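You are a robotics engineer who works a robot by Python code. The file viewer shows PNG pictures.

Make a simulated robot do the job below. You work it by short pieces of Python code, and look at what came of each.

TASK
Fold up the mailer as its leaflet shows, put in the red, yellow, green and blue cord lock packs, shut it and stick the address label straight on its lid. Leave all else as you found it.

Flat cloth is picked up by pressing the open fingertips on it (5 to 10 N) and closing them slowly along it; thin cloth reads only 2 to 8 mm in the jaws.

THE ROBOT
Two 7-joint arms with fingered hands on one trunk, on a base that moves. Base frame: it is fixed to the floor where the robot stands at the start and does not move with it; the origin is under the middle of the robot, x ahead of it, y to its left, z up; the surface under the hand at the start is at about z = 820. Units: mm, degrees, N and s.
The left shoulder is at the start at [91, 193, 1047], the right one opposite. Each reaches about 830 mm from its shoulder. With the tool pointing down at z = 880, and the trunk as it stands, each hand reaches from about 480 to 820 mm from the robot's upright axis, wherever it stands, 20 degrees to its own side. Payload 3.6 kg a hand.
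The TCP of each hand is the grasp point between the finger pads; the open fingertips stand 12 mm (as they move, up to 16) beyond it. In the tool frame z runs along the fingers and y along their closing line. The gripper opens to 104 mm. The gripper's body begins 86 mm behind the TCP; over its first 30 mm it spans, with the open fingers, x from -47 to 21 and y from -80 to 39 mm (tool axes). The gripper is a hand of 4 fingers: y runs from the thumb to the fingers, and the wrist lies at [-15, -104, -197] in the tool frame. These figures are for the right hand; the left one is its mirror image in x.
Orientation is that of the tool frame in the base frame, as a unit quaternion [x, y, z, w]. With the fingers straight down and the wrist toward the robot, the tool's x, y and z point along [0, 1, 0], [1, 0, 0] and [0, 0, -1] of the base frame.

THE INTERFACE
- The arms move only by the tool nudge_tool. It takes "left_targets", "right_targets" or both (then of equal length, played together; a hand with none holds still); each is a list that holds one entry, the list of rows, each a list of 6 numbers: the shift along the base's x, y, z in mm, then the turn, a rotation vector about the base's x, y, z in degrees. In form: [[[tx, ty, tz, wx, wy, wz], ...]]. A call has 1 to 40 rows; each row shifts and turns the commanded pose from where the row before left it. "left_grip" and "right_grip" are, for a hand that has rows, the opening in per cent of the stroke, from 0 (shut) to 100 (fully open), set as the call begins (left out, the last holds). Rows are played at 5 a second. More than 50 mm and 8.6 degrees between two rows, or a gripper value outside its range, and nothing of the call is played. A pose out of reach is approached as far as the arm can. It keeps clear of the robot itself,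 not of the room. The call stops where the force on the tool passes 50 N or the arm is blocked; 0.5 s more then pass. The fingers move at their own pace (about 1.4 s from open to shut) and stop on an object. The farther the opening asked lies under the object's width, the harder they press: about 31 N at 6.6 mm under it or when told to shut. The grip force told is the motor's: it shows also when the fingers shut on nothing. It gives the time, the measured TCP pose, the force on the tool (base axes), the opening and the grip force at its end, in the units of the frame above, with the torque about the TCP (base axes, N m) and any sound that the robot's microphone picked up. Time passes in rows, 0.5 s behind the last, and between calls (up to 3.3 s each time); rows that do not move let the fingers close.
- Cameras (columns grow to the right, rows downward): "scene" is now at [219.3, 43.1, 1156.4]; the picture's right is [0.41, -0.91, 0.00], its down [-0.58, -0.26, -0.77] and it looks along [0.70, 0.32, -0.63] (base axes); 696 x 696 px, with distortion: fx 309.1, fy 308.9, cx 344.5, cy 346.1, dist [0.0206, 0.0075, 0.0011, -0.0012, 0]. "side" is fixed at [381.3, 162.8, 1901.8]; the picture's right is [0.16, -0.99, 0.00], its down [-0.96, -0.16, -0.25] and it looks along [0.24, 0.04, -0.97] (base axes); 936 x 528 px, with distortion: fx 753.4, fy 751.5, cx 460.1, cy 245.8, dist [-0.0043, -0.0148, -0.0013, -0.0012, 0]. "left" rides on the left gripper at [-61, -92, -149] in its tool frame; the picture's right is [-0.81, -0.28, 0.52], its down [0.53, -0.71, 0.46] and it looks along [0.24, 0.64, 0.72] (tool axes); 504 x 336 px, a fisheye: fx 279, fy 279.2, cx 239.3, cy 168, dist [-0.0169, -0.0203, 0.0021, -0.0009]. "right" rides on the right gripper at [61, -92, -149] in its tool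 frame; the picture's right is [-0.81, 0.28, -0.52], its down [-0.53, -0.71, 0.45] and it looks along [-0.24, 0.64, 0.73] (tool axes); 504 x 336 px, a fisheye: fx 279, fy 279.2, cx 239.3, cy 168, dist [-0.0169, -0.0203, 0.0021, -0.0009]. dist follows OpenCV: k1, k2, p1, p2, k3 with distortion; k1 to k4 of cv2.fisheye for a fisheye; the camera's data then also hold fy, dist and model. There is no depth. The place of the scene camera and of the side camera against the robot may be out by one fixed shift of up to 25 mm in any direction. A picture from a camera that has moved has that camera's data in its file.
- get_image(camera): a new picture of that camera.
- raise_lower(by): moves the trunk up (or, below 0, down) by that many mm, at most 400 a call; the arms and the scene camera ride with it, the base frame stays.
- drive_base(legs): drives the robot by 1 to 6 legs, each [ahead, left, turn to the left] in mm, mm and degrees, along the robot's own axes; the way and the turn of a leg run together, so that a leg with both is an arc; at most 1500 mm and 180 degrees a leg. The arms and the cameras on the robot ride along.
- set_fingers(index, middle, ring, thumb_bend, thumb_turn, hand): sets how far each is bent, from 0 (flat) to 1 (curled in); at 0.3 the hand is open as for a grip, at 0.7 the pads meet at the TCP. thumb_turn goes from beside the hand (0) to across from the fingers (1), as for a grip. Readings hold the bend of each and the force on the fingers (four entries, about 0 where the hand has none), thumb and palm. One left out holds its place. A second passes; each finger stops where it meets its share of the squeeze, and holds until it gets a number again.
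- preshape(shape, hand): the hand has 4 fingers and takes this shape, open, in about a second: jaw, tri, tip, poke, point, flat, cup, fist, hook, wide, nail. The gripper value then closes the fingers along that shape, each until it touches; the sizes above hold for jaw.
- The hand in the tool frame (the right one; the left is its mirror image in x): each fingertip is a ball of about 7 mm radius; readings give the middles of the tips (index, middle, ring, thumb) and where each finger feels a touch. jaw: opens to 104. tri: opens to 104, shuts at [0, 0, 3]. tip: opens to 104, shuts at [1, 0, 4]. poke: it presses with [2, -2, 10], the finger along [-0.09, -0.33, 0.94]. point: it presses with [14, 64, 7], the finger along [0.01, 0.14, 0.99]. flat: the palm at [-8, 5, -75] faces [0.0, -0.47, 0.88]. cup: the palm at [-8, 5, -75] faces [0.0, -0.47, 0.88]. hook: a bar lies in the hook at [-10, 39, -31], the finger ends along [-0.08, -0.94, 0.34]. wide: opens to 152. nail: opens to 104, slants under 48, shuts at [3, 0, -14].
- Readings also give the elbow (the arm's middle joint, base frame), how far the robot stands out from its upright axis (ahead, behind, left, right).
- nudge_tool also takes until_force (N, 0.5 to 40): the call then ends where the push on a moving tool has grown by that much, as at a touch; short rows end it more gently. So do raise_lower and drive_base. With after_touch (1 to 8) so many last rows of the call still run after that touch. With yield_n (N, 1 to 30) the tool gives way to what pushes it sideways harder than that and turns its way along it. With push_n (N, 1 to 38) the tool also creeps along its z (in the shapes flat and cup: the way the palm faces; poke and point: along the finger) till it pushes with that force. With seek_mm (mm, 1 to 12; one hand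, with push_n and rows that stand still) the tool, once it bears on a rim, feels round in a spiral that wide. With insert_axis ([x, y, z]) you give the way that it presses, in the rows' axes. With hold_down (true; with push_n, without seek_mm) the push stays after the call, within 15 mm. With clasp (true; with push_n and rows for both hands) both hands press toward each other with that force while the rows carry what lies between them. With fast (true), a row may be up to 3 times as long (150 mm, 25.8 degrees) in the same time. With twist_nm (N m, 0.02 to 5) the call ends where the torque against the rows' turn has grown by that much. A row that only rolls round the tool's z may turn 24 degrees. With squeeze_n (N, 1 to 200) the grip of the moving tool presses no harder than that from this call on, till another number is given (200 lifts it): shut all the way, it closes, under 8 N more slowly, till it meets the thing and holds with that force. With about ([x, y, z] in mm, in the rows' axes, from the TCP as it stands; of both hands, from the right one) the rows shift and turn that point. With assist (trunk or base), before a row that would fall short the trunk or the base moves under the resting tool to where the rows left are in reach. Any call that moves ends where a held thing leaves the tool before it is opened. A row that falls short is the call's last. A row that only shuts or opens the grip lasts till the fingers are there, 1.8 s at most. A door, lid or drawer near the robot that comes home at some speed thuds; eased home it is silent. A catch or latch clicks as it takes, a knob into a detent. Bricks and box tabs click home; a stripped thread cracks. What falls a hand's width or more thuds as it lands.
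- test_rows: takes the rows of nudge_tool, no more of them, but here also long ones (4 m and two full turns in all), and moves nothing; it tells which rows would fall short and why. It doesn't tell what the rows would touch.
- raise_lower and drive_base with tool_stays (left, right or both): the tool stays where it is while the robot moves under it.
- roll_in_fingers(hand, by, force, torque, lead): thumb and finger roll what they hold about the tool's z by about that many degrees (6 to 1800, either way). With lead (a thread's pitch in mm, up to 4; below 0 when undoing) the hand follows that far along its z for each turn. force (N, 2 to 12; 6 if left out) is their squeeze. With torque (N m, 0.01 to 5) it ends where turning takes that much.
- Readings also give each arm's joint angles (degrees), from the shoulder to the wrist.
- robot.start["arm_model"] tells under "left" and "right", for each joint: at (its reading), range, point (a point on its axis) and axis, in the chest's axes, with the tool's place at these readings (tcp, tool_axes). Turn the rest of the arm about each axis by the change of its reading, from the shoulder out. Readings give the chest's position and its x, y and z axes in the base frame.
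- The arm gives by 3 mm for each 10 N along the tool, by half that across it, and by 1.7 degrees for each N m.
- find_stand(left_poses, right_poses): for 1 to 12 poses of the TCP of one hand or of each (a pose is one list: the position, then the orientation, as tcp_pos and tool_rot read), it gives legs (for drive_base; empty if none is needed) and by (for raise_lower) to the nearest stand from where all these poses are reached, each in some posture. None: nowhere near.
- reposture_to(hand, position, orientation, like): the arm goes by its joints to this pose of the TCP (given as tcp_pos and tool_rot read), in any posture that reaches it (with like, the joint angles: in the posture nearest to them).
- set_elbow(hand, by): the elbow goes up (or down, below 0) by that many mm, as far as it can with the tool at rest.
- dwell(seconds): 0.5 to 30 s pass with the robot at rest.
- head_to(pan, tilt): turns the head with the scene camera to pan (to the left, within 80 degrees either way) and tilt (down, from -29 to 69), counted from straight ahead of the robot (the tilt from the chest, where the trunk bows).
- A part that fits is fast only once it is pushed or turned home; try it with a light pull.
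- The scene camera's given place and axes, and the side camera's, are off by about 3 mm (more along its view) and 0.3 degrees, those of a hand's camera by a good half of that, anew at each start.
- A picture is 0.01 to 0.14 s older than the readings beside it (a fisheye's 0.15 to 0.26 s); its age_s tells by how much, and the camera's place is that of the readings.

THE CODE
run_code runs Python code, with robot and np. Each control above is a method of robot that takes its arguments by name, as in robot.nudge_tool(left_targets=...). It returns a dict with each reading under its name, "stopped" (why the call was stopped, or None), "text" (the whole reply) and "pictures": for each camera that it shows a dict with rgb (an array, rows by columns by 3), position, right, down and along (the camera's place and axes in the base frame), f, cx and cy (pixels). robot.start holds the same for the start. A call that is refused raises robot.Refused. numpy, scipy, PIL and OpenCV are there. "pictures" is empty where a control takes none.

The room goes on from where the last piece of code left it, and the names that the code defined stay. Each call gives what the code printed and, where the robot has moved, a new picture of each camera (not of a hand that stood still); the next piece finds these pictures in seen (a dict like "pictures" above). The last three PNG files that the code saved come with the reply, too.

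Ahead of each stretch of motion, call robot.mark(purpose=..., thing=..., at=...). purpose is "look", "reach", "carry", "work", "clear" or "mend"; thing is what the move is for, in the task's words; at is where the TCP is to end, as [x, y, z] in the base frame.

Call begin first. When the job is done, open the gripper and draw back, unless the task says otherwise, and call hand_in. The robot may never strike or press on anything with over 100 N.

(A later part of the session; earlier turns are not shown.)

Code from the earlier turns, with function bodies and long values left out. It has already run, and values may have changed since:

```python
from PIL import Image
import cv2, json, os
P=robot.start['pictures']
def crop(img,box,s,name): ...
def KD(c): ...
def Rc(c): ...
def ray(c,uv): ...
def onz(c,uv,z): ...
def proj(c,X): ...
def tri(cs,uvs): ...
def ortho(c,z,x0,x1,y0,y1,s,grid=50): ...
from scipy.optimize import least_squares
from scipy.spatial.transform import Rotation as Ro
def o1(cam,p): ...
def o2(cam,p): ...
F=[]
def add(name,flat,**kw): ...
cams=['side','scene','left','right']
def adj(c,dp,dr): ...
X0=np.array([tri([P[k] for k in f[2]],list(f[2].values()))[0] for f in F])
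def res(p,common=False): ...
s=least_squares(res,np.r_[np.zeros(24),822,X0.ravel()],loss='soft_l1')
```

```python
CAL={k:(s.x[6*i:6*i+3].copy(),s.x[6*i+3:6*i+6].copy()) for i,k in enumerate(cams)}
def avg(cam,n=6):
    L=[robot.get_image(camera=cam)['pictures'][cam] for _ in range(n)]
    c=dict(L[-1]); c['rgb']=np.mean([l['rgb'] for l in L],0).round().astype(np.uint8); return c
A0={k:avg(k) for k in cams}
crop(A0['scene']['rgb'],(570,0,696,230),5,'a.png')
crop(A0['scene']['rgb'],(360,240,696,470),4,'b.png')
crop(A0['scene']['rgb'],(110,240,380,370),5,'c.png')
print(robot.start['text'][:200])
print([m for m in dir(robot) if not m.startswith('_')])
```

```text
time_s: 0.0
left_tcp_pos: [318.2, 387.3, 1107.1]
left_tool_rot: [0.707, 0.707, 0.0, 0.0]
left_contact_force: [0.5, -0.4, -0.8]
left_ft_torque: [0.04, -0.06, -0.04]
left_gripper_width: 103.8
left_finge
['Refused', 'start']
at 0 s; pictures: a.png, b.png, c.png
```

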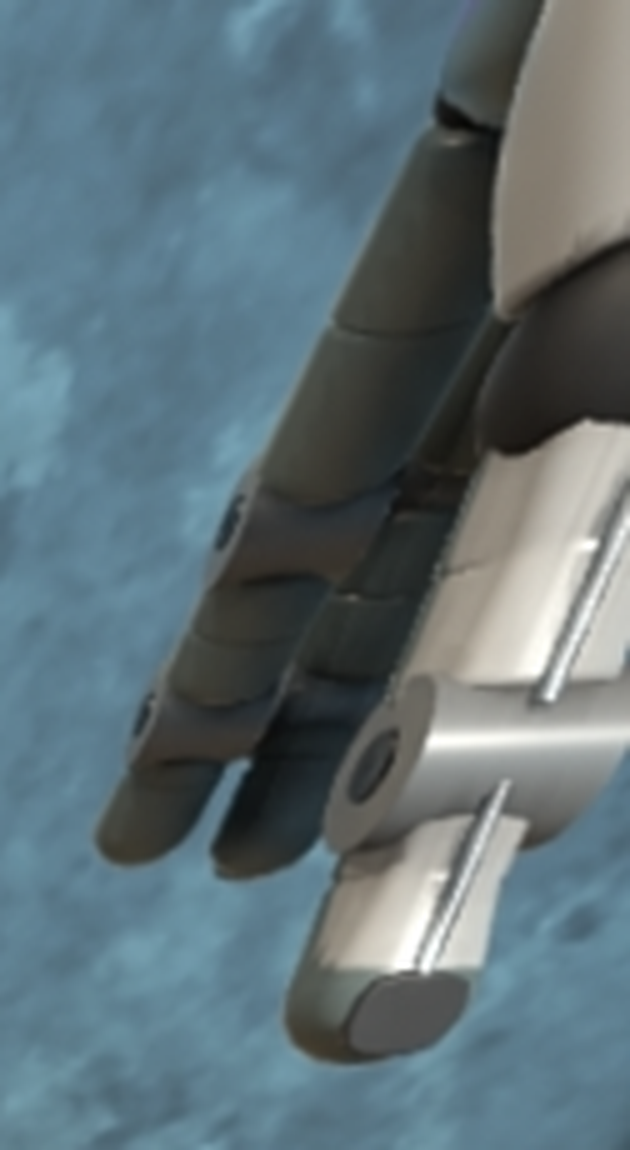

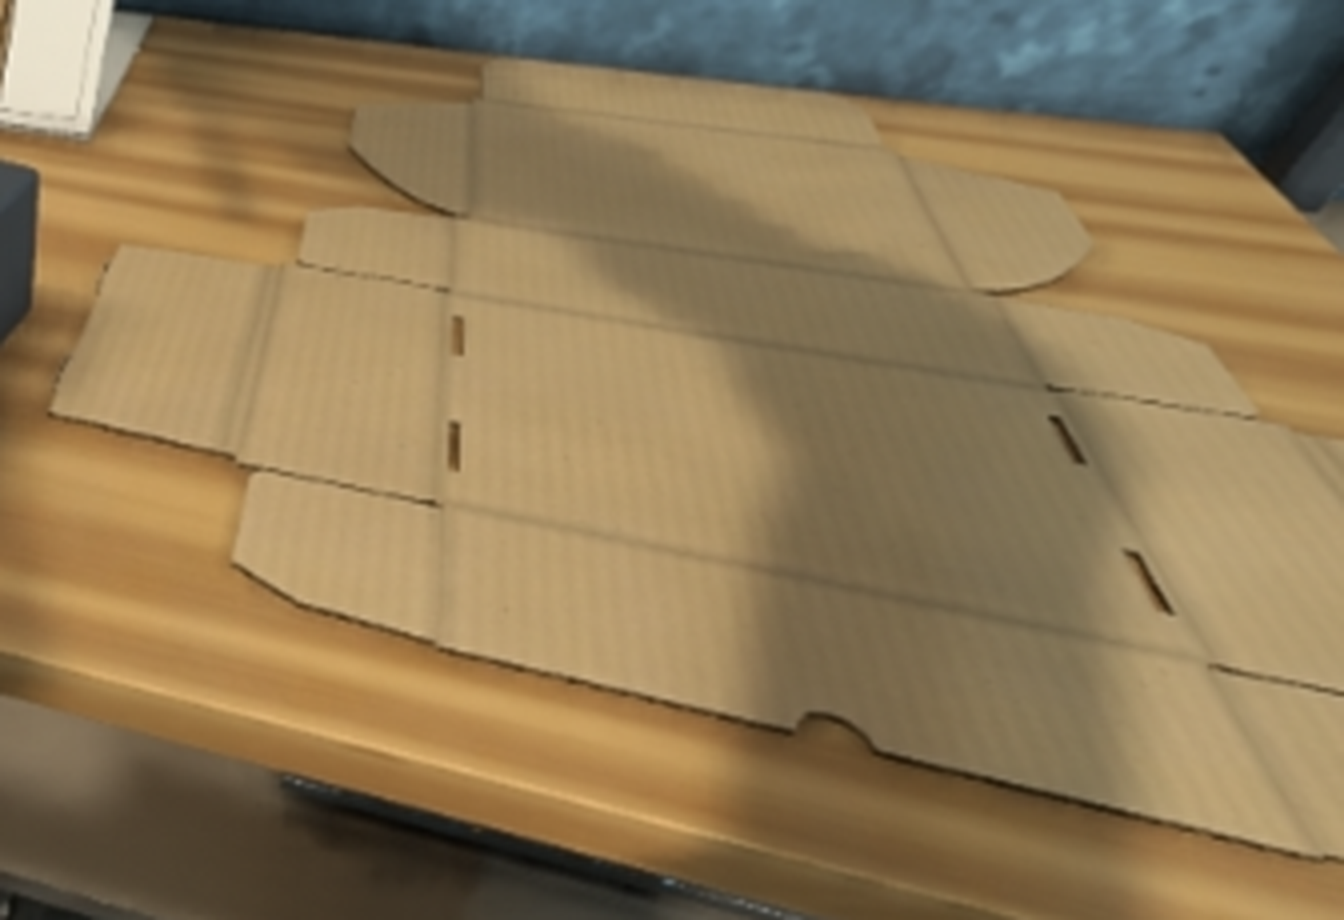

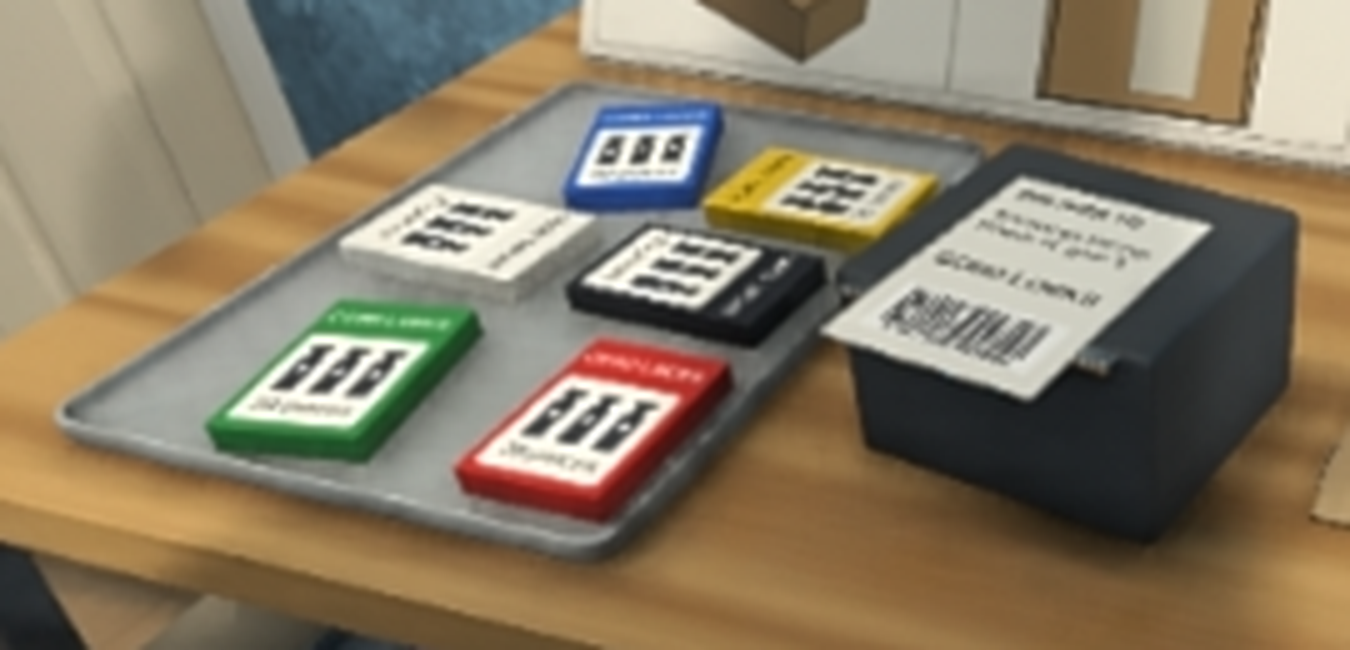

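```python
robot.mark(purpose="look",thing="mailer",at=[694,-91,826])
r=robot.head_to(pan=-10,tilt=45)
print(r['text'])
```

```text
time_s: 1.4
left_tcp_pos: [318.2, 387.3, 1107.1]
left_tool_rot: [0.707, 0.707, 0.0, 0.0]
left_contact_force: [0.3, 0.2, -0.2]
left_ft_torque: [0.0, 0.01, 0.0]
left_gripper_width: 103.8
left_finger_force: 0.0
left_shape: jaw
left_bend: [0.3, 0.3, 0.3, 0.3, 0.97]
left_finger forces: [0.0, 0.1, 0.1, 0.0, 0.1, 0.0]
left_fingertips: [[-6.2, 58.1, 3.3], [11.0, 59.2, 4.3], [27.8, 60.1, 0.3], [-0.1, -58.5, 2.1]]
left_joint angles: [22.4, 87.5, 78.2, 119.1, 103.0, -115.2, 29.6]
left_elbow: [97.2, 506.7, 1061.5]
right_tcp_pos: [521.6, -28.8, 1100.6]
right_tool_rot: [0.707, 0.707, 0.0, 0.001]
right_contact_force: [-0.7, 0.1, 0.0]
right_ft_torque: [-0.01, 0.02, 0.01]
right_gripper_width: 103.8
right_finger_force: 0.1
right_shape: jaw
right_bend: [0.3, 0.3, 0.3, 0.3, 0.97]
right_finger forces: [0.1, 0.0, 0.1, 0.0, 0.1, 0.0]
right_fingertips: [[6.7, 57.6, 3.0], [-10.6, 59.5, 4.6], [-27.9, 59.5, 0.0], [-0.3, -59.8, 2.1]]
right_joint angles: [140.5, 21.2, -60.2, 98.3, -108.8, 112.9, -112.2]
right_elbow: [379.8, -284.0, 1135.7]
trunk travel left (down, up): [-275.0, 261.0]
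robot x, y, heading: [-0.9, -0.7, -0.1]
stands out: [597.0, 288.0, 569.0, 353.0]
chest position: [75.1, 0.2, 1058.7]
chest axes: [[0.8142, 0.0, -0.5806], [0.0, 1.0, 0.0], [0.5806, 0.0, 0.8142]]
head pan, tilt: [-10.0, 45.0]
at 1 s; pictures: scene, side
```

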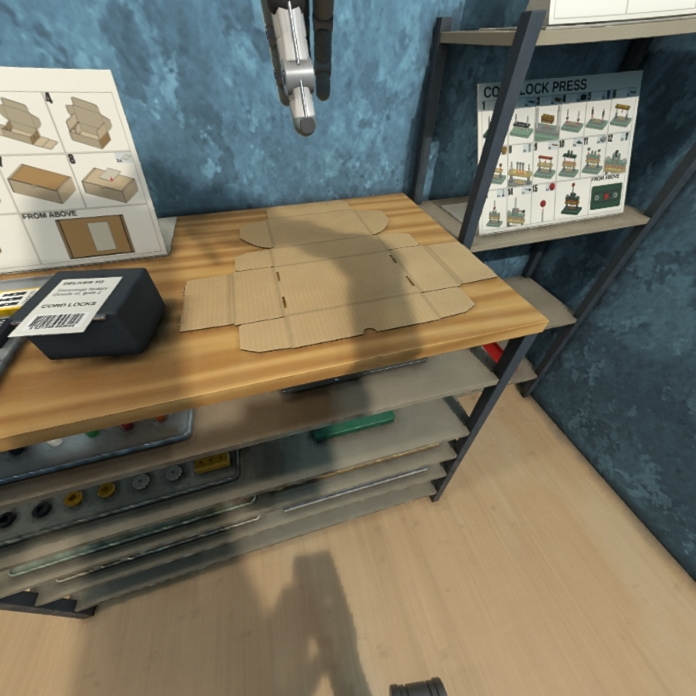

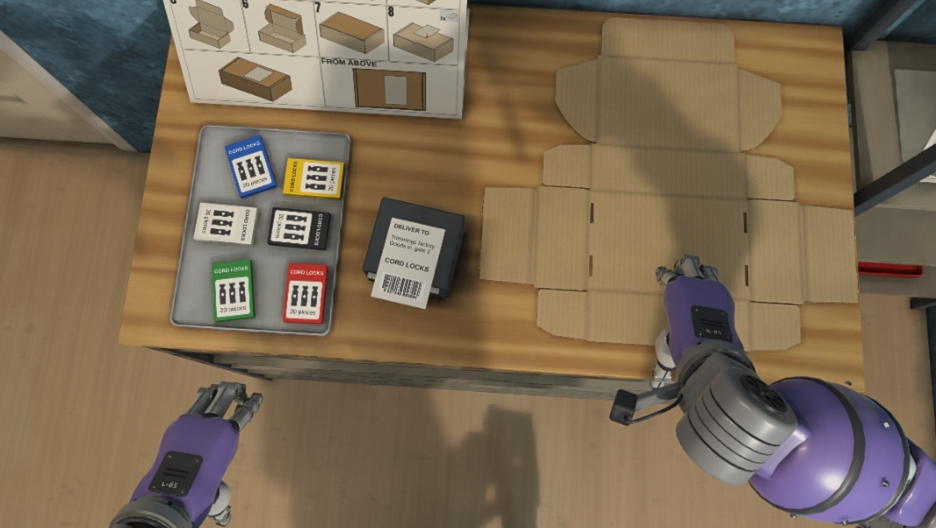

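```python
SH=np.array([-8.1,6.7,-5.7])
def cal(cam,c):
    if cam=='side': return adj(c,CAL['side'][0],CAL['side'][1])
    if cam=='scene':
        R0=Rc(P['scene']); R=Rc(c); dr=R@R0.T@CAL['scene'][1]
        return adj(c,CAL['scene'][0],dr)
    return c
S1=cal('scene',avg('scene')); SD=cal('side',A0['side'])
print('wall floor',onz(S1,[(530,397),(696,580)],0)); print('table leg',onz(S1,[(437,502),(90,615)],0))
print('table corners',onz(S1,[(548,322),(403,193)],824),onz(SD,[(843,27),(119,345),(864,392)],824))
print('post',tri([S1,SD],[(466,240),(862,200)]))
AM=robot.start['arm_model']
def fk(h,q,chest):
    m=AM[h]; cp,cR=chest
    R=np.eye(3); t=np.zeros(3); pts=[];axs=[]
    for i in range(7):
        a=np.array(m['axis'][i]);a=a/np.linalg.norm(a);p=np.array(m['point'][i])
        pts.append(cp+cR@(R@p+t));axs.append(cR@R@a)
        Ri=Ro.from_rotvec(a*np.radians(q[i]-m['at'][i])).as_matrix()
        t=R@(p-Ri@p)+t; R=R@Ri
    return cp+cR@(R@np.array(m['tcp'])+t), cR@R@np.array(m['tool_axes']).T, np.array(pts),np.array(axs)
def chest_of(r): return np.array(r['chest position']),np.array(r['chest axes']).T
def ik(h,p,R,q0,chest,it=80):
    q=np.array(q0,float); rg=np.array(AM[h]['range']); mid=rg.mean(1); half=(rg[:,1]-rg[:,0])/2
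    for k in range(it):
        pp,RR,pts,axs=fk(h,q,chest)
        e=np.r_[(p-pp)/300,Ro.from_matrix(R@RR.T).as_rotvec()]
        J=np.r_[np.cross(axs,pp-pts).T/300,axs.T]
        Ji=J.T@np.linalg.inv(J@J.T+1e-3*np.eye(6))
        g=-((q-mid)/half)**5*0.3
        dq=Ji@e+((np.eye(7)-Ji@J)@g if k<it-10 else 0)
        dq*=min(1,0.3/(np.abs(dq).max()+1e-9))
        q=np.clip(q+np.degrees(dq),rg[:,0],rg[:,1])
    pp,RR,pts,axs=fk(h,q,chest)
    return q,np.linalg.norm(p-pp),np.degrees(Ro.from_matrix(R@RR.T).magnitude()),pts
ch=chest_of(r)
for h in('left','right'):
    a=fk(h,r[h+'_joint angles'],ch); print(a[0]); print(a[2])
```

```text
wall floor [[  869.89  -956.48     0.  ]
 [  218.42 -1033.5      0.  ]]
table leg [[ 527.61 -385.07    0.  ]
 [ 434.16  660.66    0.  ]]
table corners [[ 519.75 -382.42  824.  ]
 [1090.21 -331.14  824.  ]] [[1096.56 -334.12  824.  ]
 [ 419.25  664.81  824.  ]
 [ 523.48 -384.91  824.  ]]
post (array([ 811.02, -382.78,  815.46]), [5.644617617120076, 5.644617617119783])
[ 317.85  387.95 1108.68]
[[  91.38  124.8  1047.09]
 [  91.38  192.8  1047.09]
 [  90.5   286.3  1043.13]
 [ 100.53  505.79 1060.22]
 [ 140.57  490.44 1146.85]
 [ 213.49  402.67 1306.06]
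 [ 246.58  402.73 1262.05]]
[ 521.15  -27.92 1100.96]
[[  91.38 -124.4  1047.09]
 [  91.38 -192.4  1047.09]
 [ 175.72 -226.27 1069.68]
 [ 377.49 -281.6  1138.81]
 [ 408.08 -210.1  1196.07]
 [ 416.35  -43.04 1298.03]
 [ 449.54  -43.01 1254.13]]
at 1 s; pictures: none, as the robot has not moved
```

```python
R0=np.array([[0,1,0],[1,0,0],[0,0,-1.]]).T
def Rz(a): return Ro.from_euler('z',a,degrees=True).as_matrix()
def Ry(a): return Ro.from_euler('y',a,degrees=True).as_matrix()
def Rx(a): return Ro.from_euler('x',a,degrees=True).as_matrix()
def ori(yaw,tilt=0,roll=0): return Rz(yaw)@Rx(roll)@Ry(-tilt)@R0
print(ori(0,30)[:,2])
ql=robot.start['left_joint angles'];qr=robot.start['right_joint angles']
poses=[('hook',(260,145,10),0,18),('hookup',(0,145,190),0,18),('hold',(-30,50,10),-70,10),('hold2',(-30,50,10),-40,10),('front',(-150,70,0),-45,25),('front2',(-150,70,0),-45,70),('side0',(0,260,10),-90,20),('sideup',(0,100,170),-90,0),('roll',(0,118,25),-90,0),('roll2',(0,118,25),-90,-15),('ear',(-80,170,40),-45,0),('earb',(80,170,40),-90,10)]
for D in (575,):
  for dz,dx in((0,0),(80,-25),(160,-50)):
    print('D',D,'dz',dz)
    chs=(ch[0]+[dx,0,dz],ch[1])
    for n,p,yw,tl in poses:
        best=None
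        for q0 in (ql,[60,40,30,80,60,-60,60],[90,60,60,60,100,-80,100]):
            q,e,a,pts=ik('left',np.array([D+p[0],p[1],824+p[2]]),ori(yw,tl),q0,chs)
            if best is None or e+a*5<best[1]+best[2]*5-0.5: best=(q,e,a,pts)
        print(' ',n,best[0].round(),round(best[1],1),round(best[2],1),'elbow',best[3][3].round())
```

```text
[ 0.5   0.   -0.87]
D 575 dz 0
  hook [108.  10. -48.  37.  28. -46.  25.] 0.0 0.0 elbow [394. 227. 971.]
  hookup [-13. 131.  66. 121.  62. -66.  80.] 0.0 0.0 elbow [ 269.  410. 1186.]
  hold [-43. 135.  68. 102. 117. -31. -30.] 0.0 0.0 elbow [ 328.  395. 1084.]
  hold2 [-35. 136.  59. 117.  53. -32.  58.] 0.0 0.0 elbow [ 326.  390. 1115.]
  front [ 44.  47. -21. 144.  43. -59.  13.] 8.9 1.2 elbow [151. 413. 832.]
  front2 [ 12.   7.   5. 127. 109. -43. -88.] 0.0 0.0 elbow [ -7. 233. 752.]
  side0 [-58. 128.  83.  58. 151. -81. -95.] 0.0 0.0 elbow [ 304.  422. 1030.]
  sideup [-36. 144.  86.  72. 131. -78. -53.] 0.0 0.0 elbow [ 349.  352. 1130.]
  roll [-46. 139.  77.  79. 130. -63. -62.] 0.0 0.0 elbow [ 345.  374. 1076.]
  roll2 [-43. 146.  75.  79. 118. -69. -51.] 0.0 0.0 elbow [ 362.  344. 1095.]
  ear [-17. 119.  48. 121.  94. -38.  11.] 0.0 0.0 elbow [ 237.  457. 1133.]
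  earb [114.  25. -51.  35. 103. -94. -80.] 0.0 0.0 elbow [ 382.  302. 1007.]
D 575 dz 80
  hook [111.  -3. -73.   2.  57. -21.  16.] 28.7 1.6 elbow [ 369.  151. 1056.]
  hookup [-25. 133.  62. 120.  48. -62.  88.] 0.0 0.0 elbow [ 273.  405. 1230.]
  hold [-54. 140.  68.  91. 122. -26. -43.] 0.0 0.0 elbow [ 322.  374. 1119.]
  hold2 [-45. 141.  56. 107.  38. -25.  67.] 0.0 0.0 elbow [ 324.  369. 1152.]
  front [ 46.  52. -37. 132.  34. -39.  16.] 0.0 0.0 elbow [127. 430. 931.]
  front2 [  17.    1.    7.  109.  114.  -54. -103.] 0.0 0.0 elbow [ -7. 201. 822.]
  side0 [ 96.  34. -39.  34. 107. -97. -98.] 0.0 0.0 elbow [ 312.  354. 1017.]
  sideup [-44. 146.  83.  69. 130. -72. -60.] 0.0 0.0 elbow [ 337.  344. 1174.]
  roll [-56. 145.  76.  68. 131. -59. -72.] 0.0 0.0 elbow [ 338.  348. 1114.]
  roll2 [109.  29. -73.  69.  91. -80. -54.] 0.0 0.0 elbow [ 344.  320. 1057.]
  ear [-28. 125.  43. 114.  85. -25.  14.] 0.0 0.0 elbow [ 251.  437. 1195.]
  earb [113.  13. -27.   9.  75. -93. -99.] 15.6 0.8 elbow [ 372.  248. 1088.]
D 575 dz 160
  hook [ 110.    4. -135.   16.   85.  -11.   51.] 69.6 1.7 elbow [ 337.  192. 1102.]
  hookup [-36. 136.  59. 114.  35. -58.  95.] 0.0 0.0 elbow [ 275.  392. 1271.]
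  hold [ 77.  25. -42.  75.  76. -61. -48.] 0.0 0.0 elbow [ 250.  307. 1003.]
  hold2 [ 68.  26. -41.  93.  42. -54.  -2.] 0.0 0.0 elbow [214. 314. 976.]
  front [ 43.  45. -40. 116.  37. -28.   2.] 0.0 0.0 elbow [ 96. 401. 979.]
  front2 [  25.   -3.   12.   86.  116.  -64. -116.] 0.0 0.0 elbow [ 14. 182. 895.]
  side0 [ 102.   22.  -17.    4.   76.  -97. -118.] 33.2 1.4 elbow [ 320.  303. 1115.]
  sideup [111.  27. -61.  60. 100. -83. -61.] 0.0 0.0 elbow [ 325.  311. 1146.]
  roll [ 96.  22. -53.  48.  89. -78. -77.] 0.0 0.0 elbow [ 309.  286. 1074.]
  roll2 [101.  20. -66.  51.  83. -78. -66.] 0.0 0.0 elbow [ 322.  274. 1094.]
  ear [-40. 133.  42. 103.  79. -15.  17.] 0.0 0.0 elbow [ 265.  409. 1241.]
  earb [ 109.   11.  -22.    4.   68.  -87. -106.] 54.9 3.0 elbow [ 345.  239. 1145.]
at 1 s; pictures: none, as the robot has not moved
```

```python
from scipy.spatial.transform import Slerp
from scipy.interpolate import PchipInterpolator
ST=dict(r)
LOG=[]
def upd(r):
    global ST
    ST={k:v for k,v in r.items() if k!='pictures'}; return r
def pose(h): return np.array(ST[h+'_tcp_pos'],float),Ro.from_quat(ST[h+'_tool_rot']).as_matrix()
BC=np.array([693.6,-90.7]); BA=5.6; ZT=824.
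def B(u,v,w): return np.r_[BC,ZT]+Rz(BA)@np.array([u,v,w],float)
def iB(p): return (np.array(p,float)-np.r_[BC,ZT])@Rz(BA)
def O(yaw,tilt=0,roll=0): return Rz(BA)@ori(yaw,tilt,roll)
def show(r=None,hs=('left','right')):
    r=r or ST
    print('t',r['time_s'],'stopped:',r['stopped'])
    for h in hs:
        p=np.array(r[h+'_tcp_pos']);R=Ro.from_quat(r[h+'_tool_rot']).as_matrix()
        print(h,'tcp',p,'box',iB(p).round(1),'F',(np.array(r[h+'_contact_force'])@Rz(BA)).round(1),'w',r[h+'_gripper_width'],r[h+'_shape'],'ff',r[h+'_finger forces'])
        print('   tips(box)',iB(p+np.array(r[h+'_fingertips'])@R.T).round(1).tolist(),'q',np.round(r[h+'_joint angles']).tolist(),'elb',np.round(r[h+'_elbow']))
    known=set(k for k in robot.start)
    for l in r['text'].split('\n'):
        if l.split(':')[0] not in known: print('  >',l)
def sample(p0,R0_,wps,vmax,wmax,n=None,ease=True):
    Ps=np.array([p0]+[w[0] for w in wps],float); Rs=[R0_]+[w[1] for w in wps]
    seg=[max(np.linalg.norm(Ps[i+1]-Ps[i])/(wps[i][2] if len(wps[i])>2 else vmax),np.degrees(Ro.from_matrix(Rs[i+1]@Rs[i].T).magnitude())/wmax,1e-3) for i in range(len(wps))]
    T=np.r_[0,np.cumsum(seg)]
    need=int(np.ceil(T[-1]*(1.15 if ease else 1)))+(1 if ease and T[-1]>2 else 0)
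    n=max(n or 0,need,1)
    if ease and n>=4:
        sp=np.ones(n); sp[0]=0.5; sp[-1]=0.4
    else: sp=np.ones(n)
    t=np.minimum(np.cumsum(sp)/sp.sum()*T[-1],T[-1])
    Pi=PchipInterpolator(T,Ps)(t) if len(Ps)>2 else Ps[0]+np.outer(t/T[-1],Ps[1]-Ps[0])
    Ri=Slerp(T,Ro.from_matrix(np.array(Rs)))(t).as_matrix()
    return Pi,Ri
def torows(p0,R,Pi,Ri):
    rows=[]
    for p,Rn in zip(Pi,Ri):
        rows.append([float(x) for x in np.r_[p-p0,np.degrees(Ro.from_matrix(Rn@R.T).as_rotvec())]]); p0,R=p,Rn
    return rows
def plan(left=None,right=None,vmax=35,wmax=7,ease=True,start=None):
    W={h:w for h,w in(('left',left),('right',right)) if w}
    st={h:(start or {}).get(h) or pose(h) for h in W}
    n=max(len(sample(*st[h],w,vmax,wmax,None,ease)[0]) for h,w in W.items())
    return {h+'_targets':[torows(*st[h],*sample(*st[h],w,vmax,wmax,n,ease))] for h,w in W.items()}
def test(left=None,right=None,**k):
    a=plan(left,right,**k); n=len(list(a.values())[0][0])
    t=robot.test_rows(**a); print(n,'rows:',t['text'][:900]); return t
def go(left=None,right=None,vmax=35,wmax=7,ease=True,start=None,hold=0,quiet=False,**kw):
    a=plan(left,right,vmax,wmax,ease,start)
    for k in a: a[k][0]+= [[0.]*6]*hold
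    r=upd(robot.nudge_tool(**a,**kw))
    if not quiet: show(r,[k[:-8] for k in a])
    return r
def mark(purpose,thing,at): robot.mark(purpose=purpose,thing=thing,at=[float(x) for x in at])
tgt=B(-665,-35,0); print(tgt)
mark('reach','mailer',B(-35,-30,12))
r=upd(robot.drive_base(legs=[[float(tgt[0]+0.9-8),float(tgt[1]+0.7),5.7]])); print(r['robot x, y, heading'])
r=upd(robot.preshape(shape='hook',hand='left')); show(); print(r['left_fingertips'],r['left_bend'])
```

```text
[  35.19 -190.43  824.  ]
[38.1, -191.3, 5.5]
t 5.2 stopped: None
left tcp [ 315.2  228.3 1108.3] box [-345.5  354.4  284.3] F [-0.  -0.2  0.5] w 40.1 hook ff [0.0, 0.1, 0.0, 0.0, 0.0, 0.0]
   tips(box) [[-309.5, 347.0, 297.6], [-304.5, 364.4, 292.6], [-313.7, 383.4, 299.8], [-295.7, 305.3, 326.6]] q [22.0, 88.0, 78.0, 119.0, 103.0, -115.0, 30.0] elb [  87.  324. 1058.]
right tcp [ 558.6 -166.  1099.4] box [-141.7  -61.8  275.4] F [ 0.3 -0.5 -0.3] w 103.8 jaw ff [0.1, 0.1, 0.0, 0.1, 0.0, 0.0]
   tips(box) [[-84.1, -55.0, 272.6], [-82.2, -72.3, 271.0], [-82.2, -89.6, 275.6], [-201.5, -62.1, 273.1]] q [140.0, 21.0, -60.0, 98.0, -109.0, 113.0, -112.0] elb [ 442. -435. 1136.]
[[-7.5, 36.0, -13.3], [9.9, 41.0, -8.3], [29.0, 31.8, -15.5], [-49.2, 49.7, -42.3]] [0.55, 0.48, 0.56, 0.76, 0.14]
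at 5 s; pictures: scene, right, left, side
```

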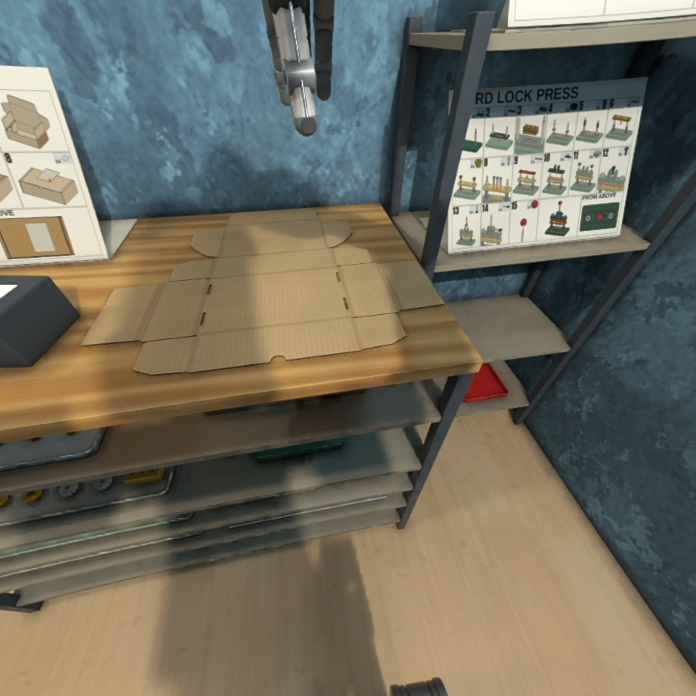

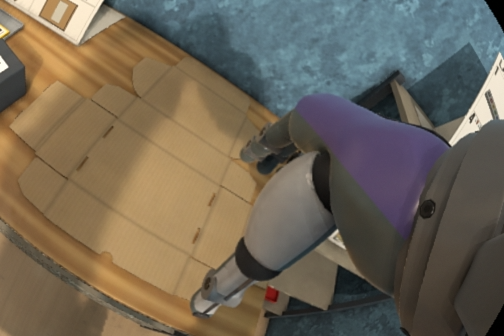

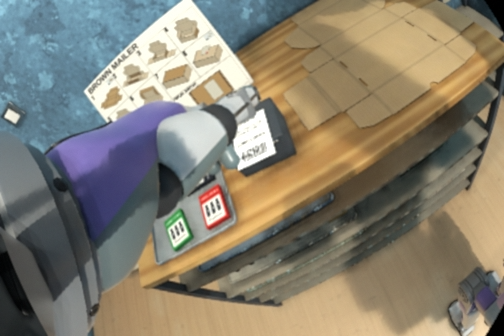

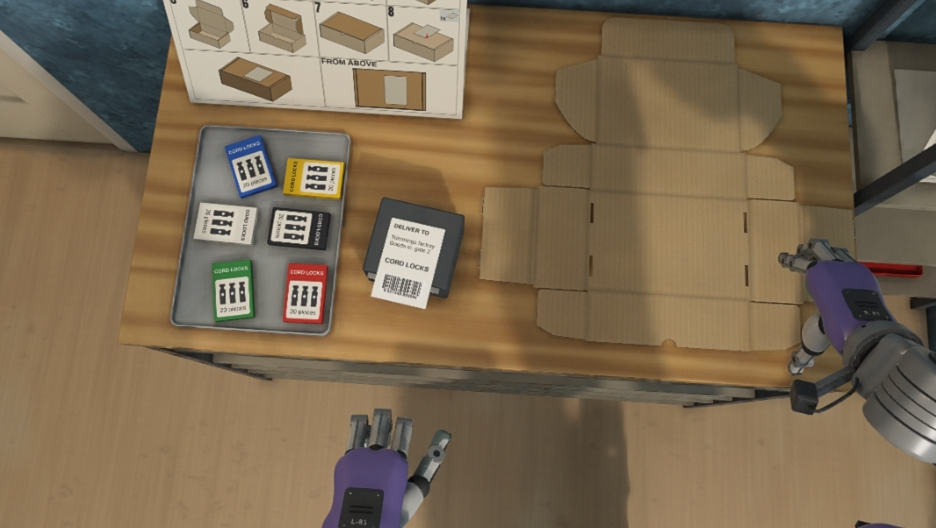

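```python
Rh=O(25,15); Rl=O(-15,15)
pr=B(-35,-30,35); pl=B(170,125,90)
t=test(left=[(B(-120,260,220),O(-8,8)),(pl,Rl)],right=[(pr,Rh)])
print({k:v for k,v in t.items() if k not in('text','pictures')})
```

```text
21 rows: left hand would fall short: row 19, 20, 21 (row 19: joint 2 at its end (1 is at the shoulder); short by 29.0 mm and 1.0 degrees; another posture of the arm reaches the last pose; with assist the robot looks for a place from which the rows are in reach)
left fingertips at the last pose, as now bent (base frame): [[880.0, 37.0, 937.0], [889.0, 53.0, 933.0], [882.0, 74.0, 937.0], [878.0, -5.0, 968.0]]
right fingertips at the last pose, as now bent (base frame): [[709.0, -90.0, 871.0], [718.0, -104.0, 871.0], [726.0, -119.0, 875.0], [614.0, -153.0, 843.0]]
{'stopped': None, 'left hand would fall short': 'row 19, 20, 21 (row 19: joint 2 at its end (1 is at the shoulder); short by 29.0 mm and 1.0 degrees; another posture of the arm reaches the last pose; with assist the robot looks for a place from which the rows are in reach)', 'left fingertips at the last pose, as now bent (base frame)': [[880.0, 37.0, 937.0], [889.0, 53.0, 933.0], [882.0, 74.0, 937.0], [878.0, -5.0, 968.0]], 'right fingertips at the last pose, as now bent (base frame)': [[709.0, -90.0, 871.0], [718.0, -104.0, 871.0], [726.0, -119.0, 875.0], [614.0, -153.0, 843.0]]}
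at 5 s; pictures: scene, side
```

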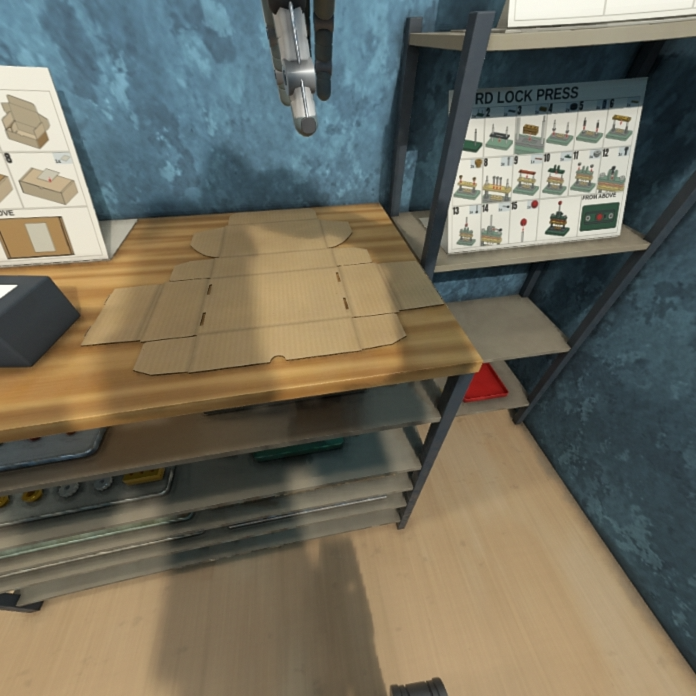

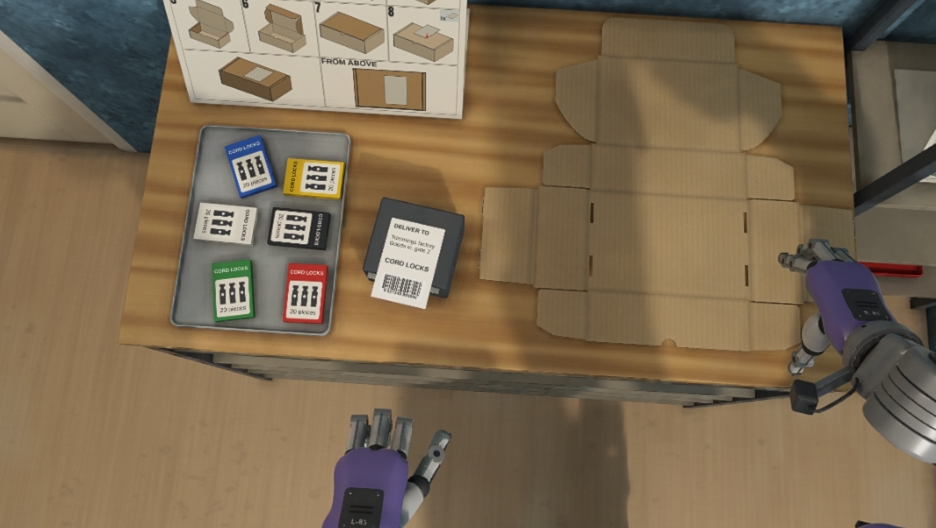

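```python
mark('reach','mailer',B(-35,-30,12))
r=go(right=[(B(-35,-30,32),Rh)],right_grip=10)
r=go(right=[(B(-35,-30,2),Rh)],vmax=3,ease=False,until_force=4)
print(r['right_fingertips'])
```

```text
t 7.7 stopped: None
right tcp [ 662.8 -124.2  856.6] box [-33.9 -30.3  32.6] F [ 0.7 -0.1  0.7] w 9.3 jaw ff [0.1, 0.0, 0.0, 0.1, 0.0, 0.0]
   tips(box) [[-26.1, -19.8, 32.1], [-17.7, -35.0, 31.7], [-11.0, -49.0, 36.3], [-44.3, -35.6, 26.2]] q [114.0, 31.0, -81.0, 102.0, -138.0, 60.0, -127.0] elb [ 437. -484.  997.]
  > right joints allow a turn about the tool's z of: [150.0, -30.0]
t 10.1 stopped: stopped in row 9 (right hand): the force on the tool changed by as much as was asked; the commanded pose now lies on the row's line, as far along as the tool got
right tcp [ 662.3 -123.7  837.9] box [-34.4 -29.8  13.9] F [-0.2 -0.1 -0.9] w 11.7 jaw ff [0.1, 0.0, 0.0, 0.0, 0.4, 0.0]
   tips(box) [[-25.5, -18.7, 13.2], [-18.1, -34.5, 13.0], [-11.5, -48.5, 17.6], [-44.7, -35.0, 7.4]] q [112.0, 32.0, -81.0, 102.0, -141.0, 58.0, -126.0] elb [ 435. -486.  989.]
  > right_touch: [-, -, -, [4.1, -15.8, 12.1]]
  > right joints allow a turn about the tool's z of: [150.0, -30.0]
  > stopped in row 9 (right hand): the force on the tool changed by as much as was asked; the commanded pose now lies on the row's line, as far along as the tool got
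[[6.3, 12.1, 4.0], [-11.1, 12.1, 4.2], [-26.6, 13.4, -0.2], [-0.4, -12.9, 3.2]]
at 10 s; pictures: scene, right, side
```

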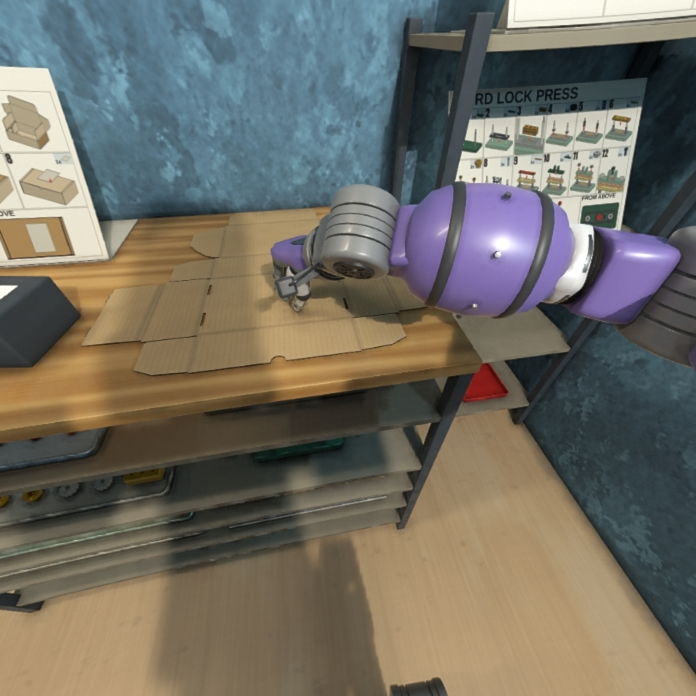

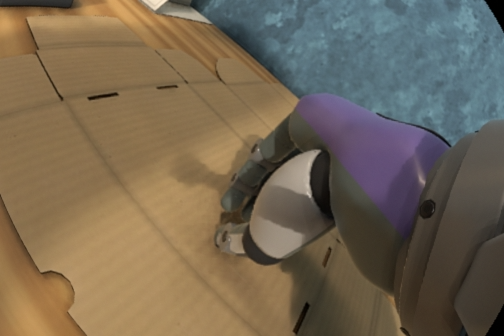

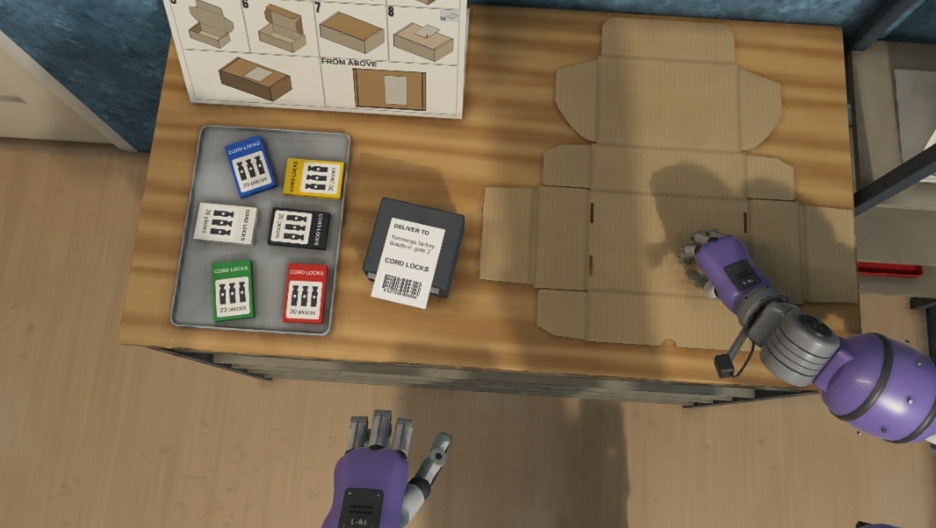

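```python
ZT=820.
C2={k:avg(k,3) for k in('right','side','scene','left')}
Image.fromarray(ortho(C2['right'],822,500,900,-300,250,2.2)).save('a.png')
Image.fromarray(ortho(C2['scene'],822,500,900,-300,250,2.2)).save('b.png')
crop(C2['right']['rgb'],(190,130,330,280),6,'c.png')
```

```text
at 10 s; pictures: a.png, b.png, c.png
```

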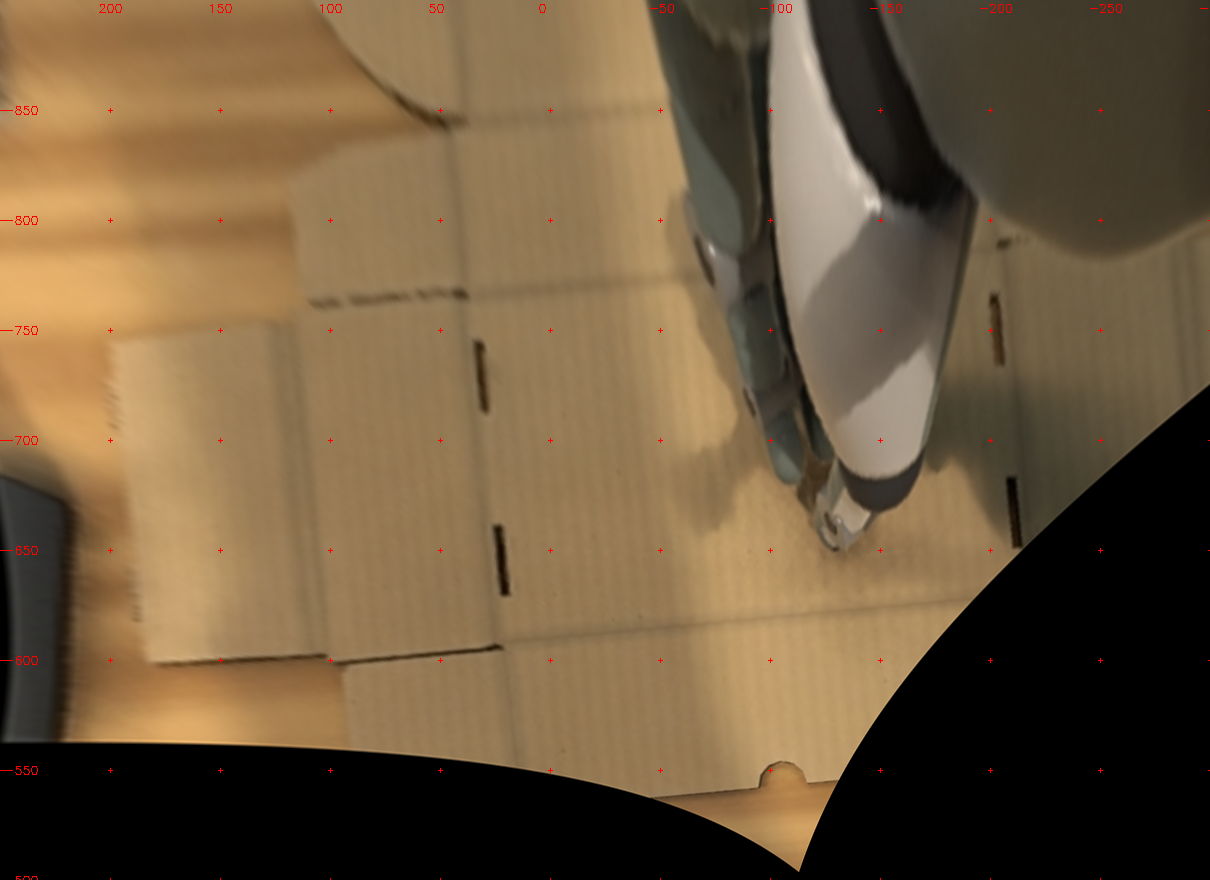

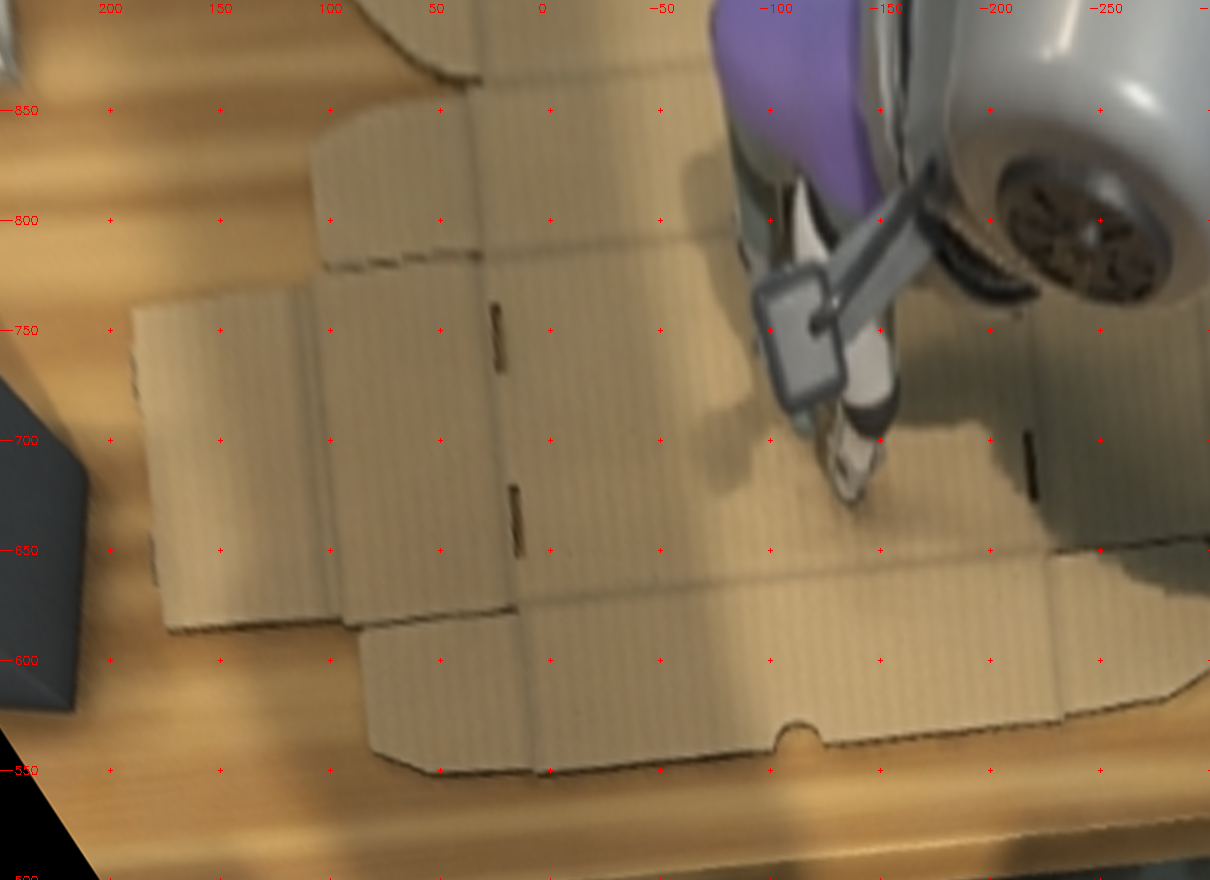

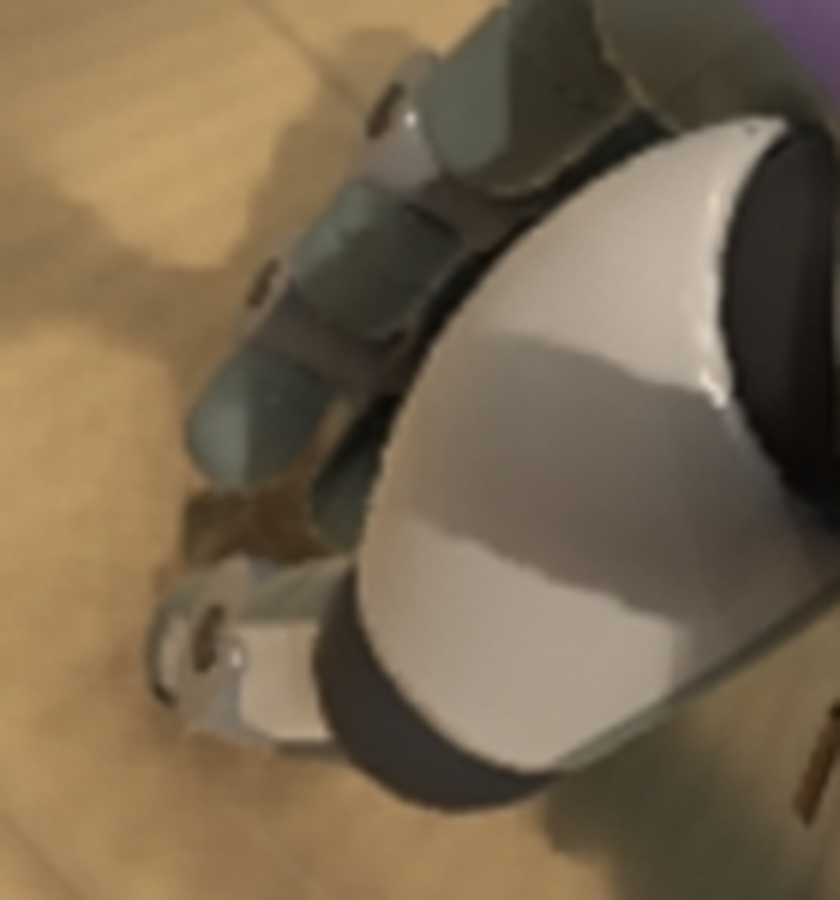

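```python
def o3(cam,p): return proj(C2[cam],[900-p[1]/2.2,250-p[0]/2.2,822])[0]
OBS=[]
for n,fl,d in F:
    for k,uv in d.items(): OBS.append((n,k,P[k],uv))
for n,p in dict(sLf=(482,376),sLn=(501,560),sRf=(997,329),sRn=(1014,512),cLf=(467,294),cLn=(500,647),LIn=(149,662)).items(): OBS.append((n,'right',C2['right'],o3('right',p)))
for n,p in dict(sLf=(498,338),sLn=(516,521),sRn=(1031,466),cLf=(482,256),cLn=(517,608),cRn=(1054,552),LIn=(166,630),LIf=(132,310),eFL=(370,748)).items(): OBS.append((n,'scene',C2['scene'],o3('scene',p)))
names=[f[0] for f in F]
def cal2(k,c,p):
    i=cams.index(k); R=Rc(c); sh=p[24:27] if i<2 else np.zeros(3)
    if k=='scene' and c is not P['scene'] and c['position'][1]<0: sh=Rz(5.6)@sh*0+sh
    return adj(c,sh+R@p[6*i:6*i+3],R@p[6*i+3:6*i+6])
def res(p):
    r=list(p[24:27]/14)
    for i in range(4): r+=list(p[6*i:6*i+3]/(2 if i<2 else 1.2))+list(p[6*i+3:6*i+6]/(0.2 if i<2 else 0.12))
    X=p[27:].reshape(-1,3); cache={}
    for n,k,c,uv in OBS:
        if id(c) not in cache: cache[id(c)]=cal2(k,c,p)
        r+=list((proj(cache[id(c)],X[names.index(n)])[0]-uv)/0.4)
    for f,x in zip(F,X):
        if f[1]: r.append((x[2]-822)/0.3)
    return np.array(r)
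s2=least_squares(res,np.r_[np.zeros(27),s.x[25:]-np.tile([0,0,5],len(F))],loss='soft_l1')
print(s2.cost,s2.x[:24].reshape(4,6),s2.x[24:27]); CP=s2.x[:27].copy()
XF=dict(zip(names,s2.x[27:].reshape(-1,3)))
BC=np.mean([XF[k][:2] for k in('sLf','sLn','sRf','sRn')],0); d=(XF['sLf']+XF['sLn']-XF['sRf']-XF['sRn']); BA=float(np.degrees(np.arctan2(-d[0],d[1])))
print(BC,BA)
for n in names: print(n,XF[n],iB(XF[n]))
def cal(k,c): return cal2(k,c,CP)
def look(k,n=3): return cal(k,avg(k,n))
def orthoB(c,w,u0,u1,v0,v1,s,grid=25):
    us=np.arange(u1,u0,-1/s); vs=np.arange(v1,v0,-1/s); VV,UU=np.meshgrid(vs,us)
    X=np.c_[UU.ravel(),VV.ravel(),np.full(UU.size,w)]@Rz(BA).T+np.r_[BC,ZT]
    uv=proj(c,X).reshape(len(us),len(vs),2).astype(np.float32)
    im=np.ascontiguousarray(cv2.remap(c['rgb'],uv[...,0],uv[...,1],cv2.INTER_CUBIC))
    if grid:
        for u in range(int(np.ceil(u0/grid))*grid,int(u1),grid):
            rr=int(round((u1-u)*s)); cv2.putText(im,str(u),(2,rr+4),0,0.4,(255,0,0),1)
            for v in range(int(np.ceil(v0/grid))*grid,int(v1),grid): cv2.drawMarker(im,(int(round((v1-v)*s)),rr),(255,0,0),0,3,1)
        for v in range(int(np.ceil(v0/grid))*grid,int(v1),grid): cv2.putText(im,str(v),(int((v1-v)*s)-12,12),0,0.4,(255,0,0),1)
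    return im
Image.fromarray(orthoB(cal('side',C2['side']),2,-220,390,-320,340,2)).save('a.png')
```

```text
26.07954876853606 [[-0.65  0.45 -2.12 -0.03  0.21  0.09]
 [-0.21  0.93  1.08 -0.33 -0.04  0.31]
 [-0.46  0.06 -0.04 -0.01 -0.04  0.06]
 [ 0.49  1.69  2.52 -0.3  -0.1  -0.07]] [-7.98  6.27 -5.42]
[695.4  -93.52] 5.518340409940195
LIf [739.31 187.55 821.99] [ 70.73 275.54   1.99]
LIn [599.02 174.2  821.84] [-70.19 275.75   1.84]
sLf [724.74  24.17 822.19] [ 40.52 114.32   2.19]
sLn [644.06  16.53 822.18] [-40.52 114.48   2.18]
sRf [ 746.78 -203.52  822.05] [  40.55 -114.43    2.05]
sRn [ 666.03 -211.25  821.97] [ -40.55 -114.36    1.97]
cLf [761.63  31.68 821.89] [ 77.96 118.26   1.89]
cLn [605.65  17.59 822.01] [-78.65 119.23   2.01]
cRf [ 785.   -204.35  821.96] [  78.53 -118.93    1.96]
cRn [ 628.05 -219.69  821.97] [ -79.17 -119.1     1.97]
eFL [544.35  82.83 821.97] [-133.4   190.06    1.97]
eBL [809.54 107.52 822.02] [132.94 189.13   2.02]
dL [946.01 106.64 822.03] [268.7  175.14   2.03]
dL2 [896.51 102.38 821.98] [219.01 175.65   1.98]
eFR [ 579.23 -294.85  821.99] [-135.   -189.22    1.99]
lab_nl [535.5  315.94 894.51] [-119.79  422.94   74.51]
lab_nr [530.33 239.13 893.96] [-132.32  346.99   73.96]
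lab_fl [649.18 307.2  897.07] [ -7.48 403.31  77.07]
lab_fr [644.24 231.05 896.13] [-19.72 327.99  76.13]
red_fl [574.57 449.59 836.36] [-68.04 552.21  16.36]
red_fr [579.28 393.55 836.5 ] [-68.75 495.98  16.5 ]
leaf_r [842.91 239.81 821.78] [178.88 317.6    1.78]
tabcor [422.94 667.89 822.42] [-197.98  784.08    2.42]
at 10 s; pictures: a.png
```

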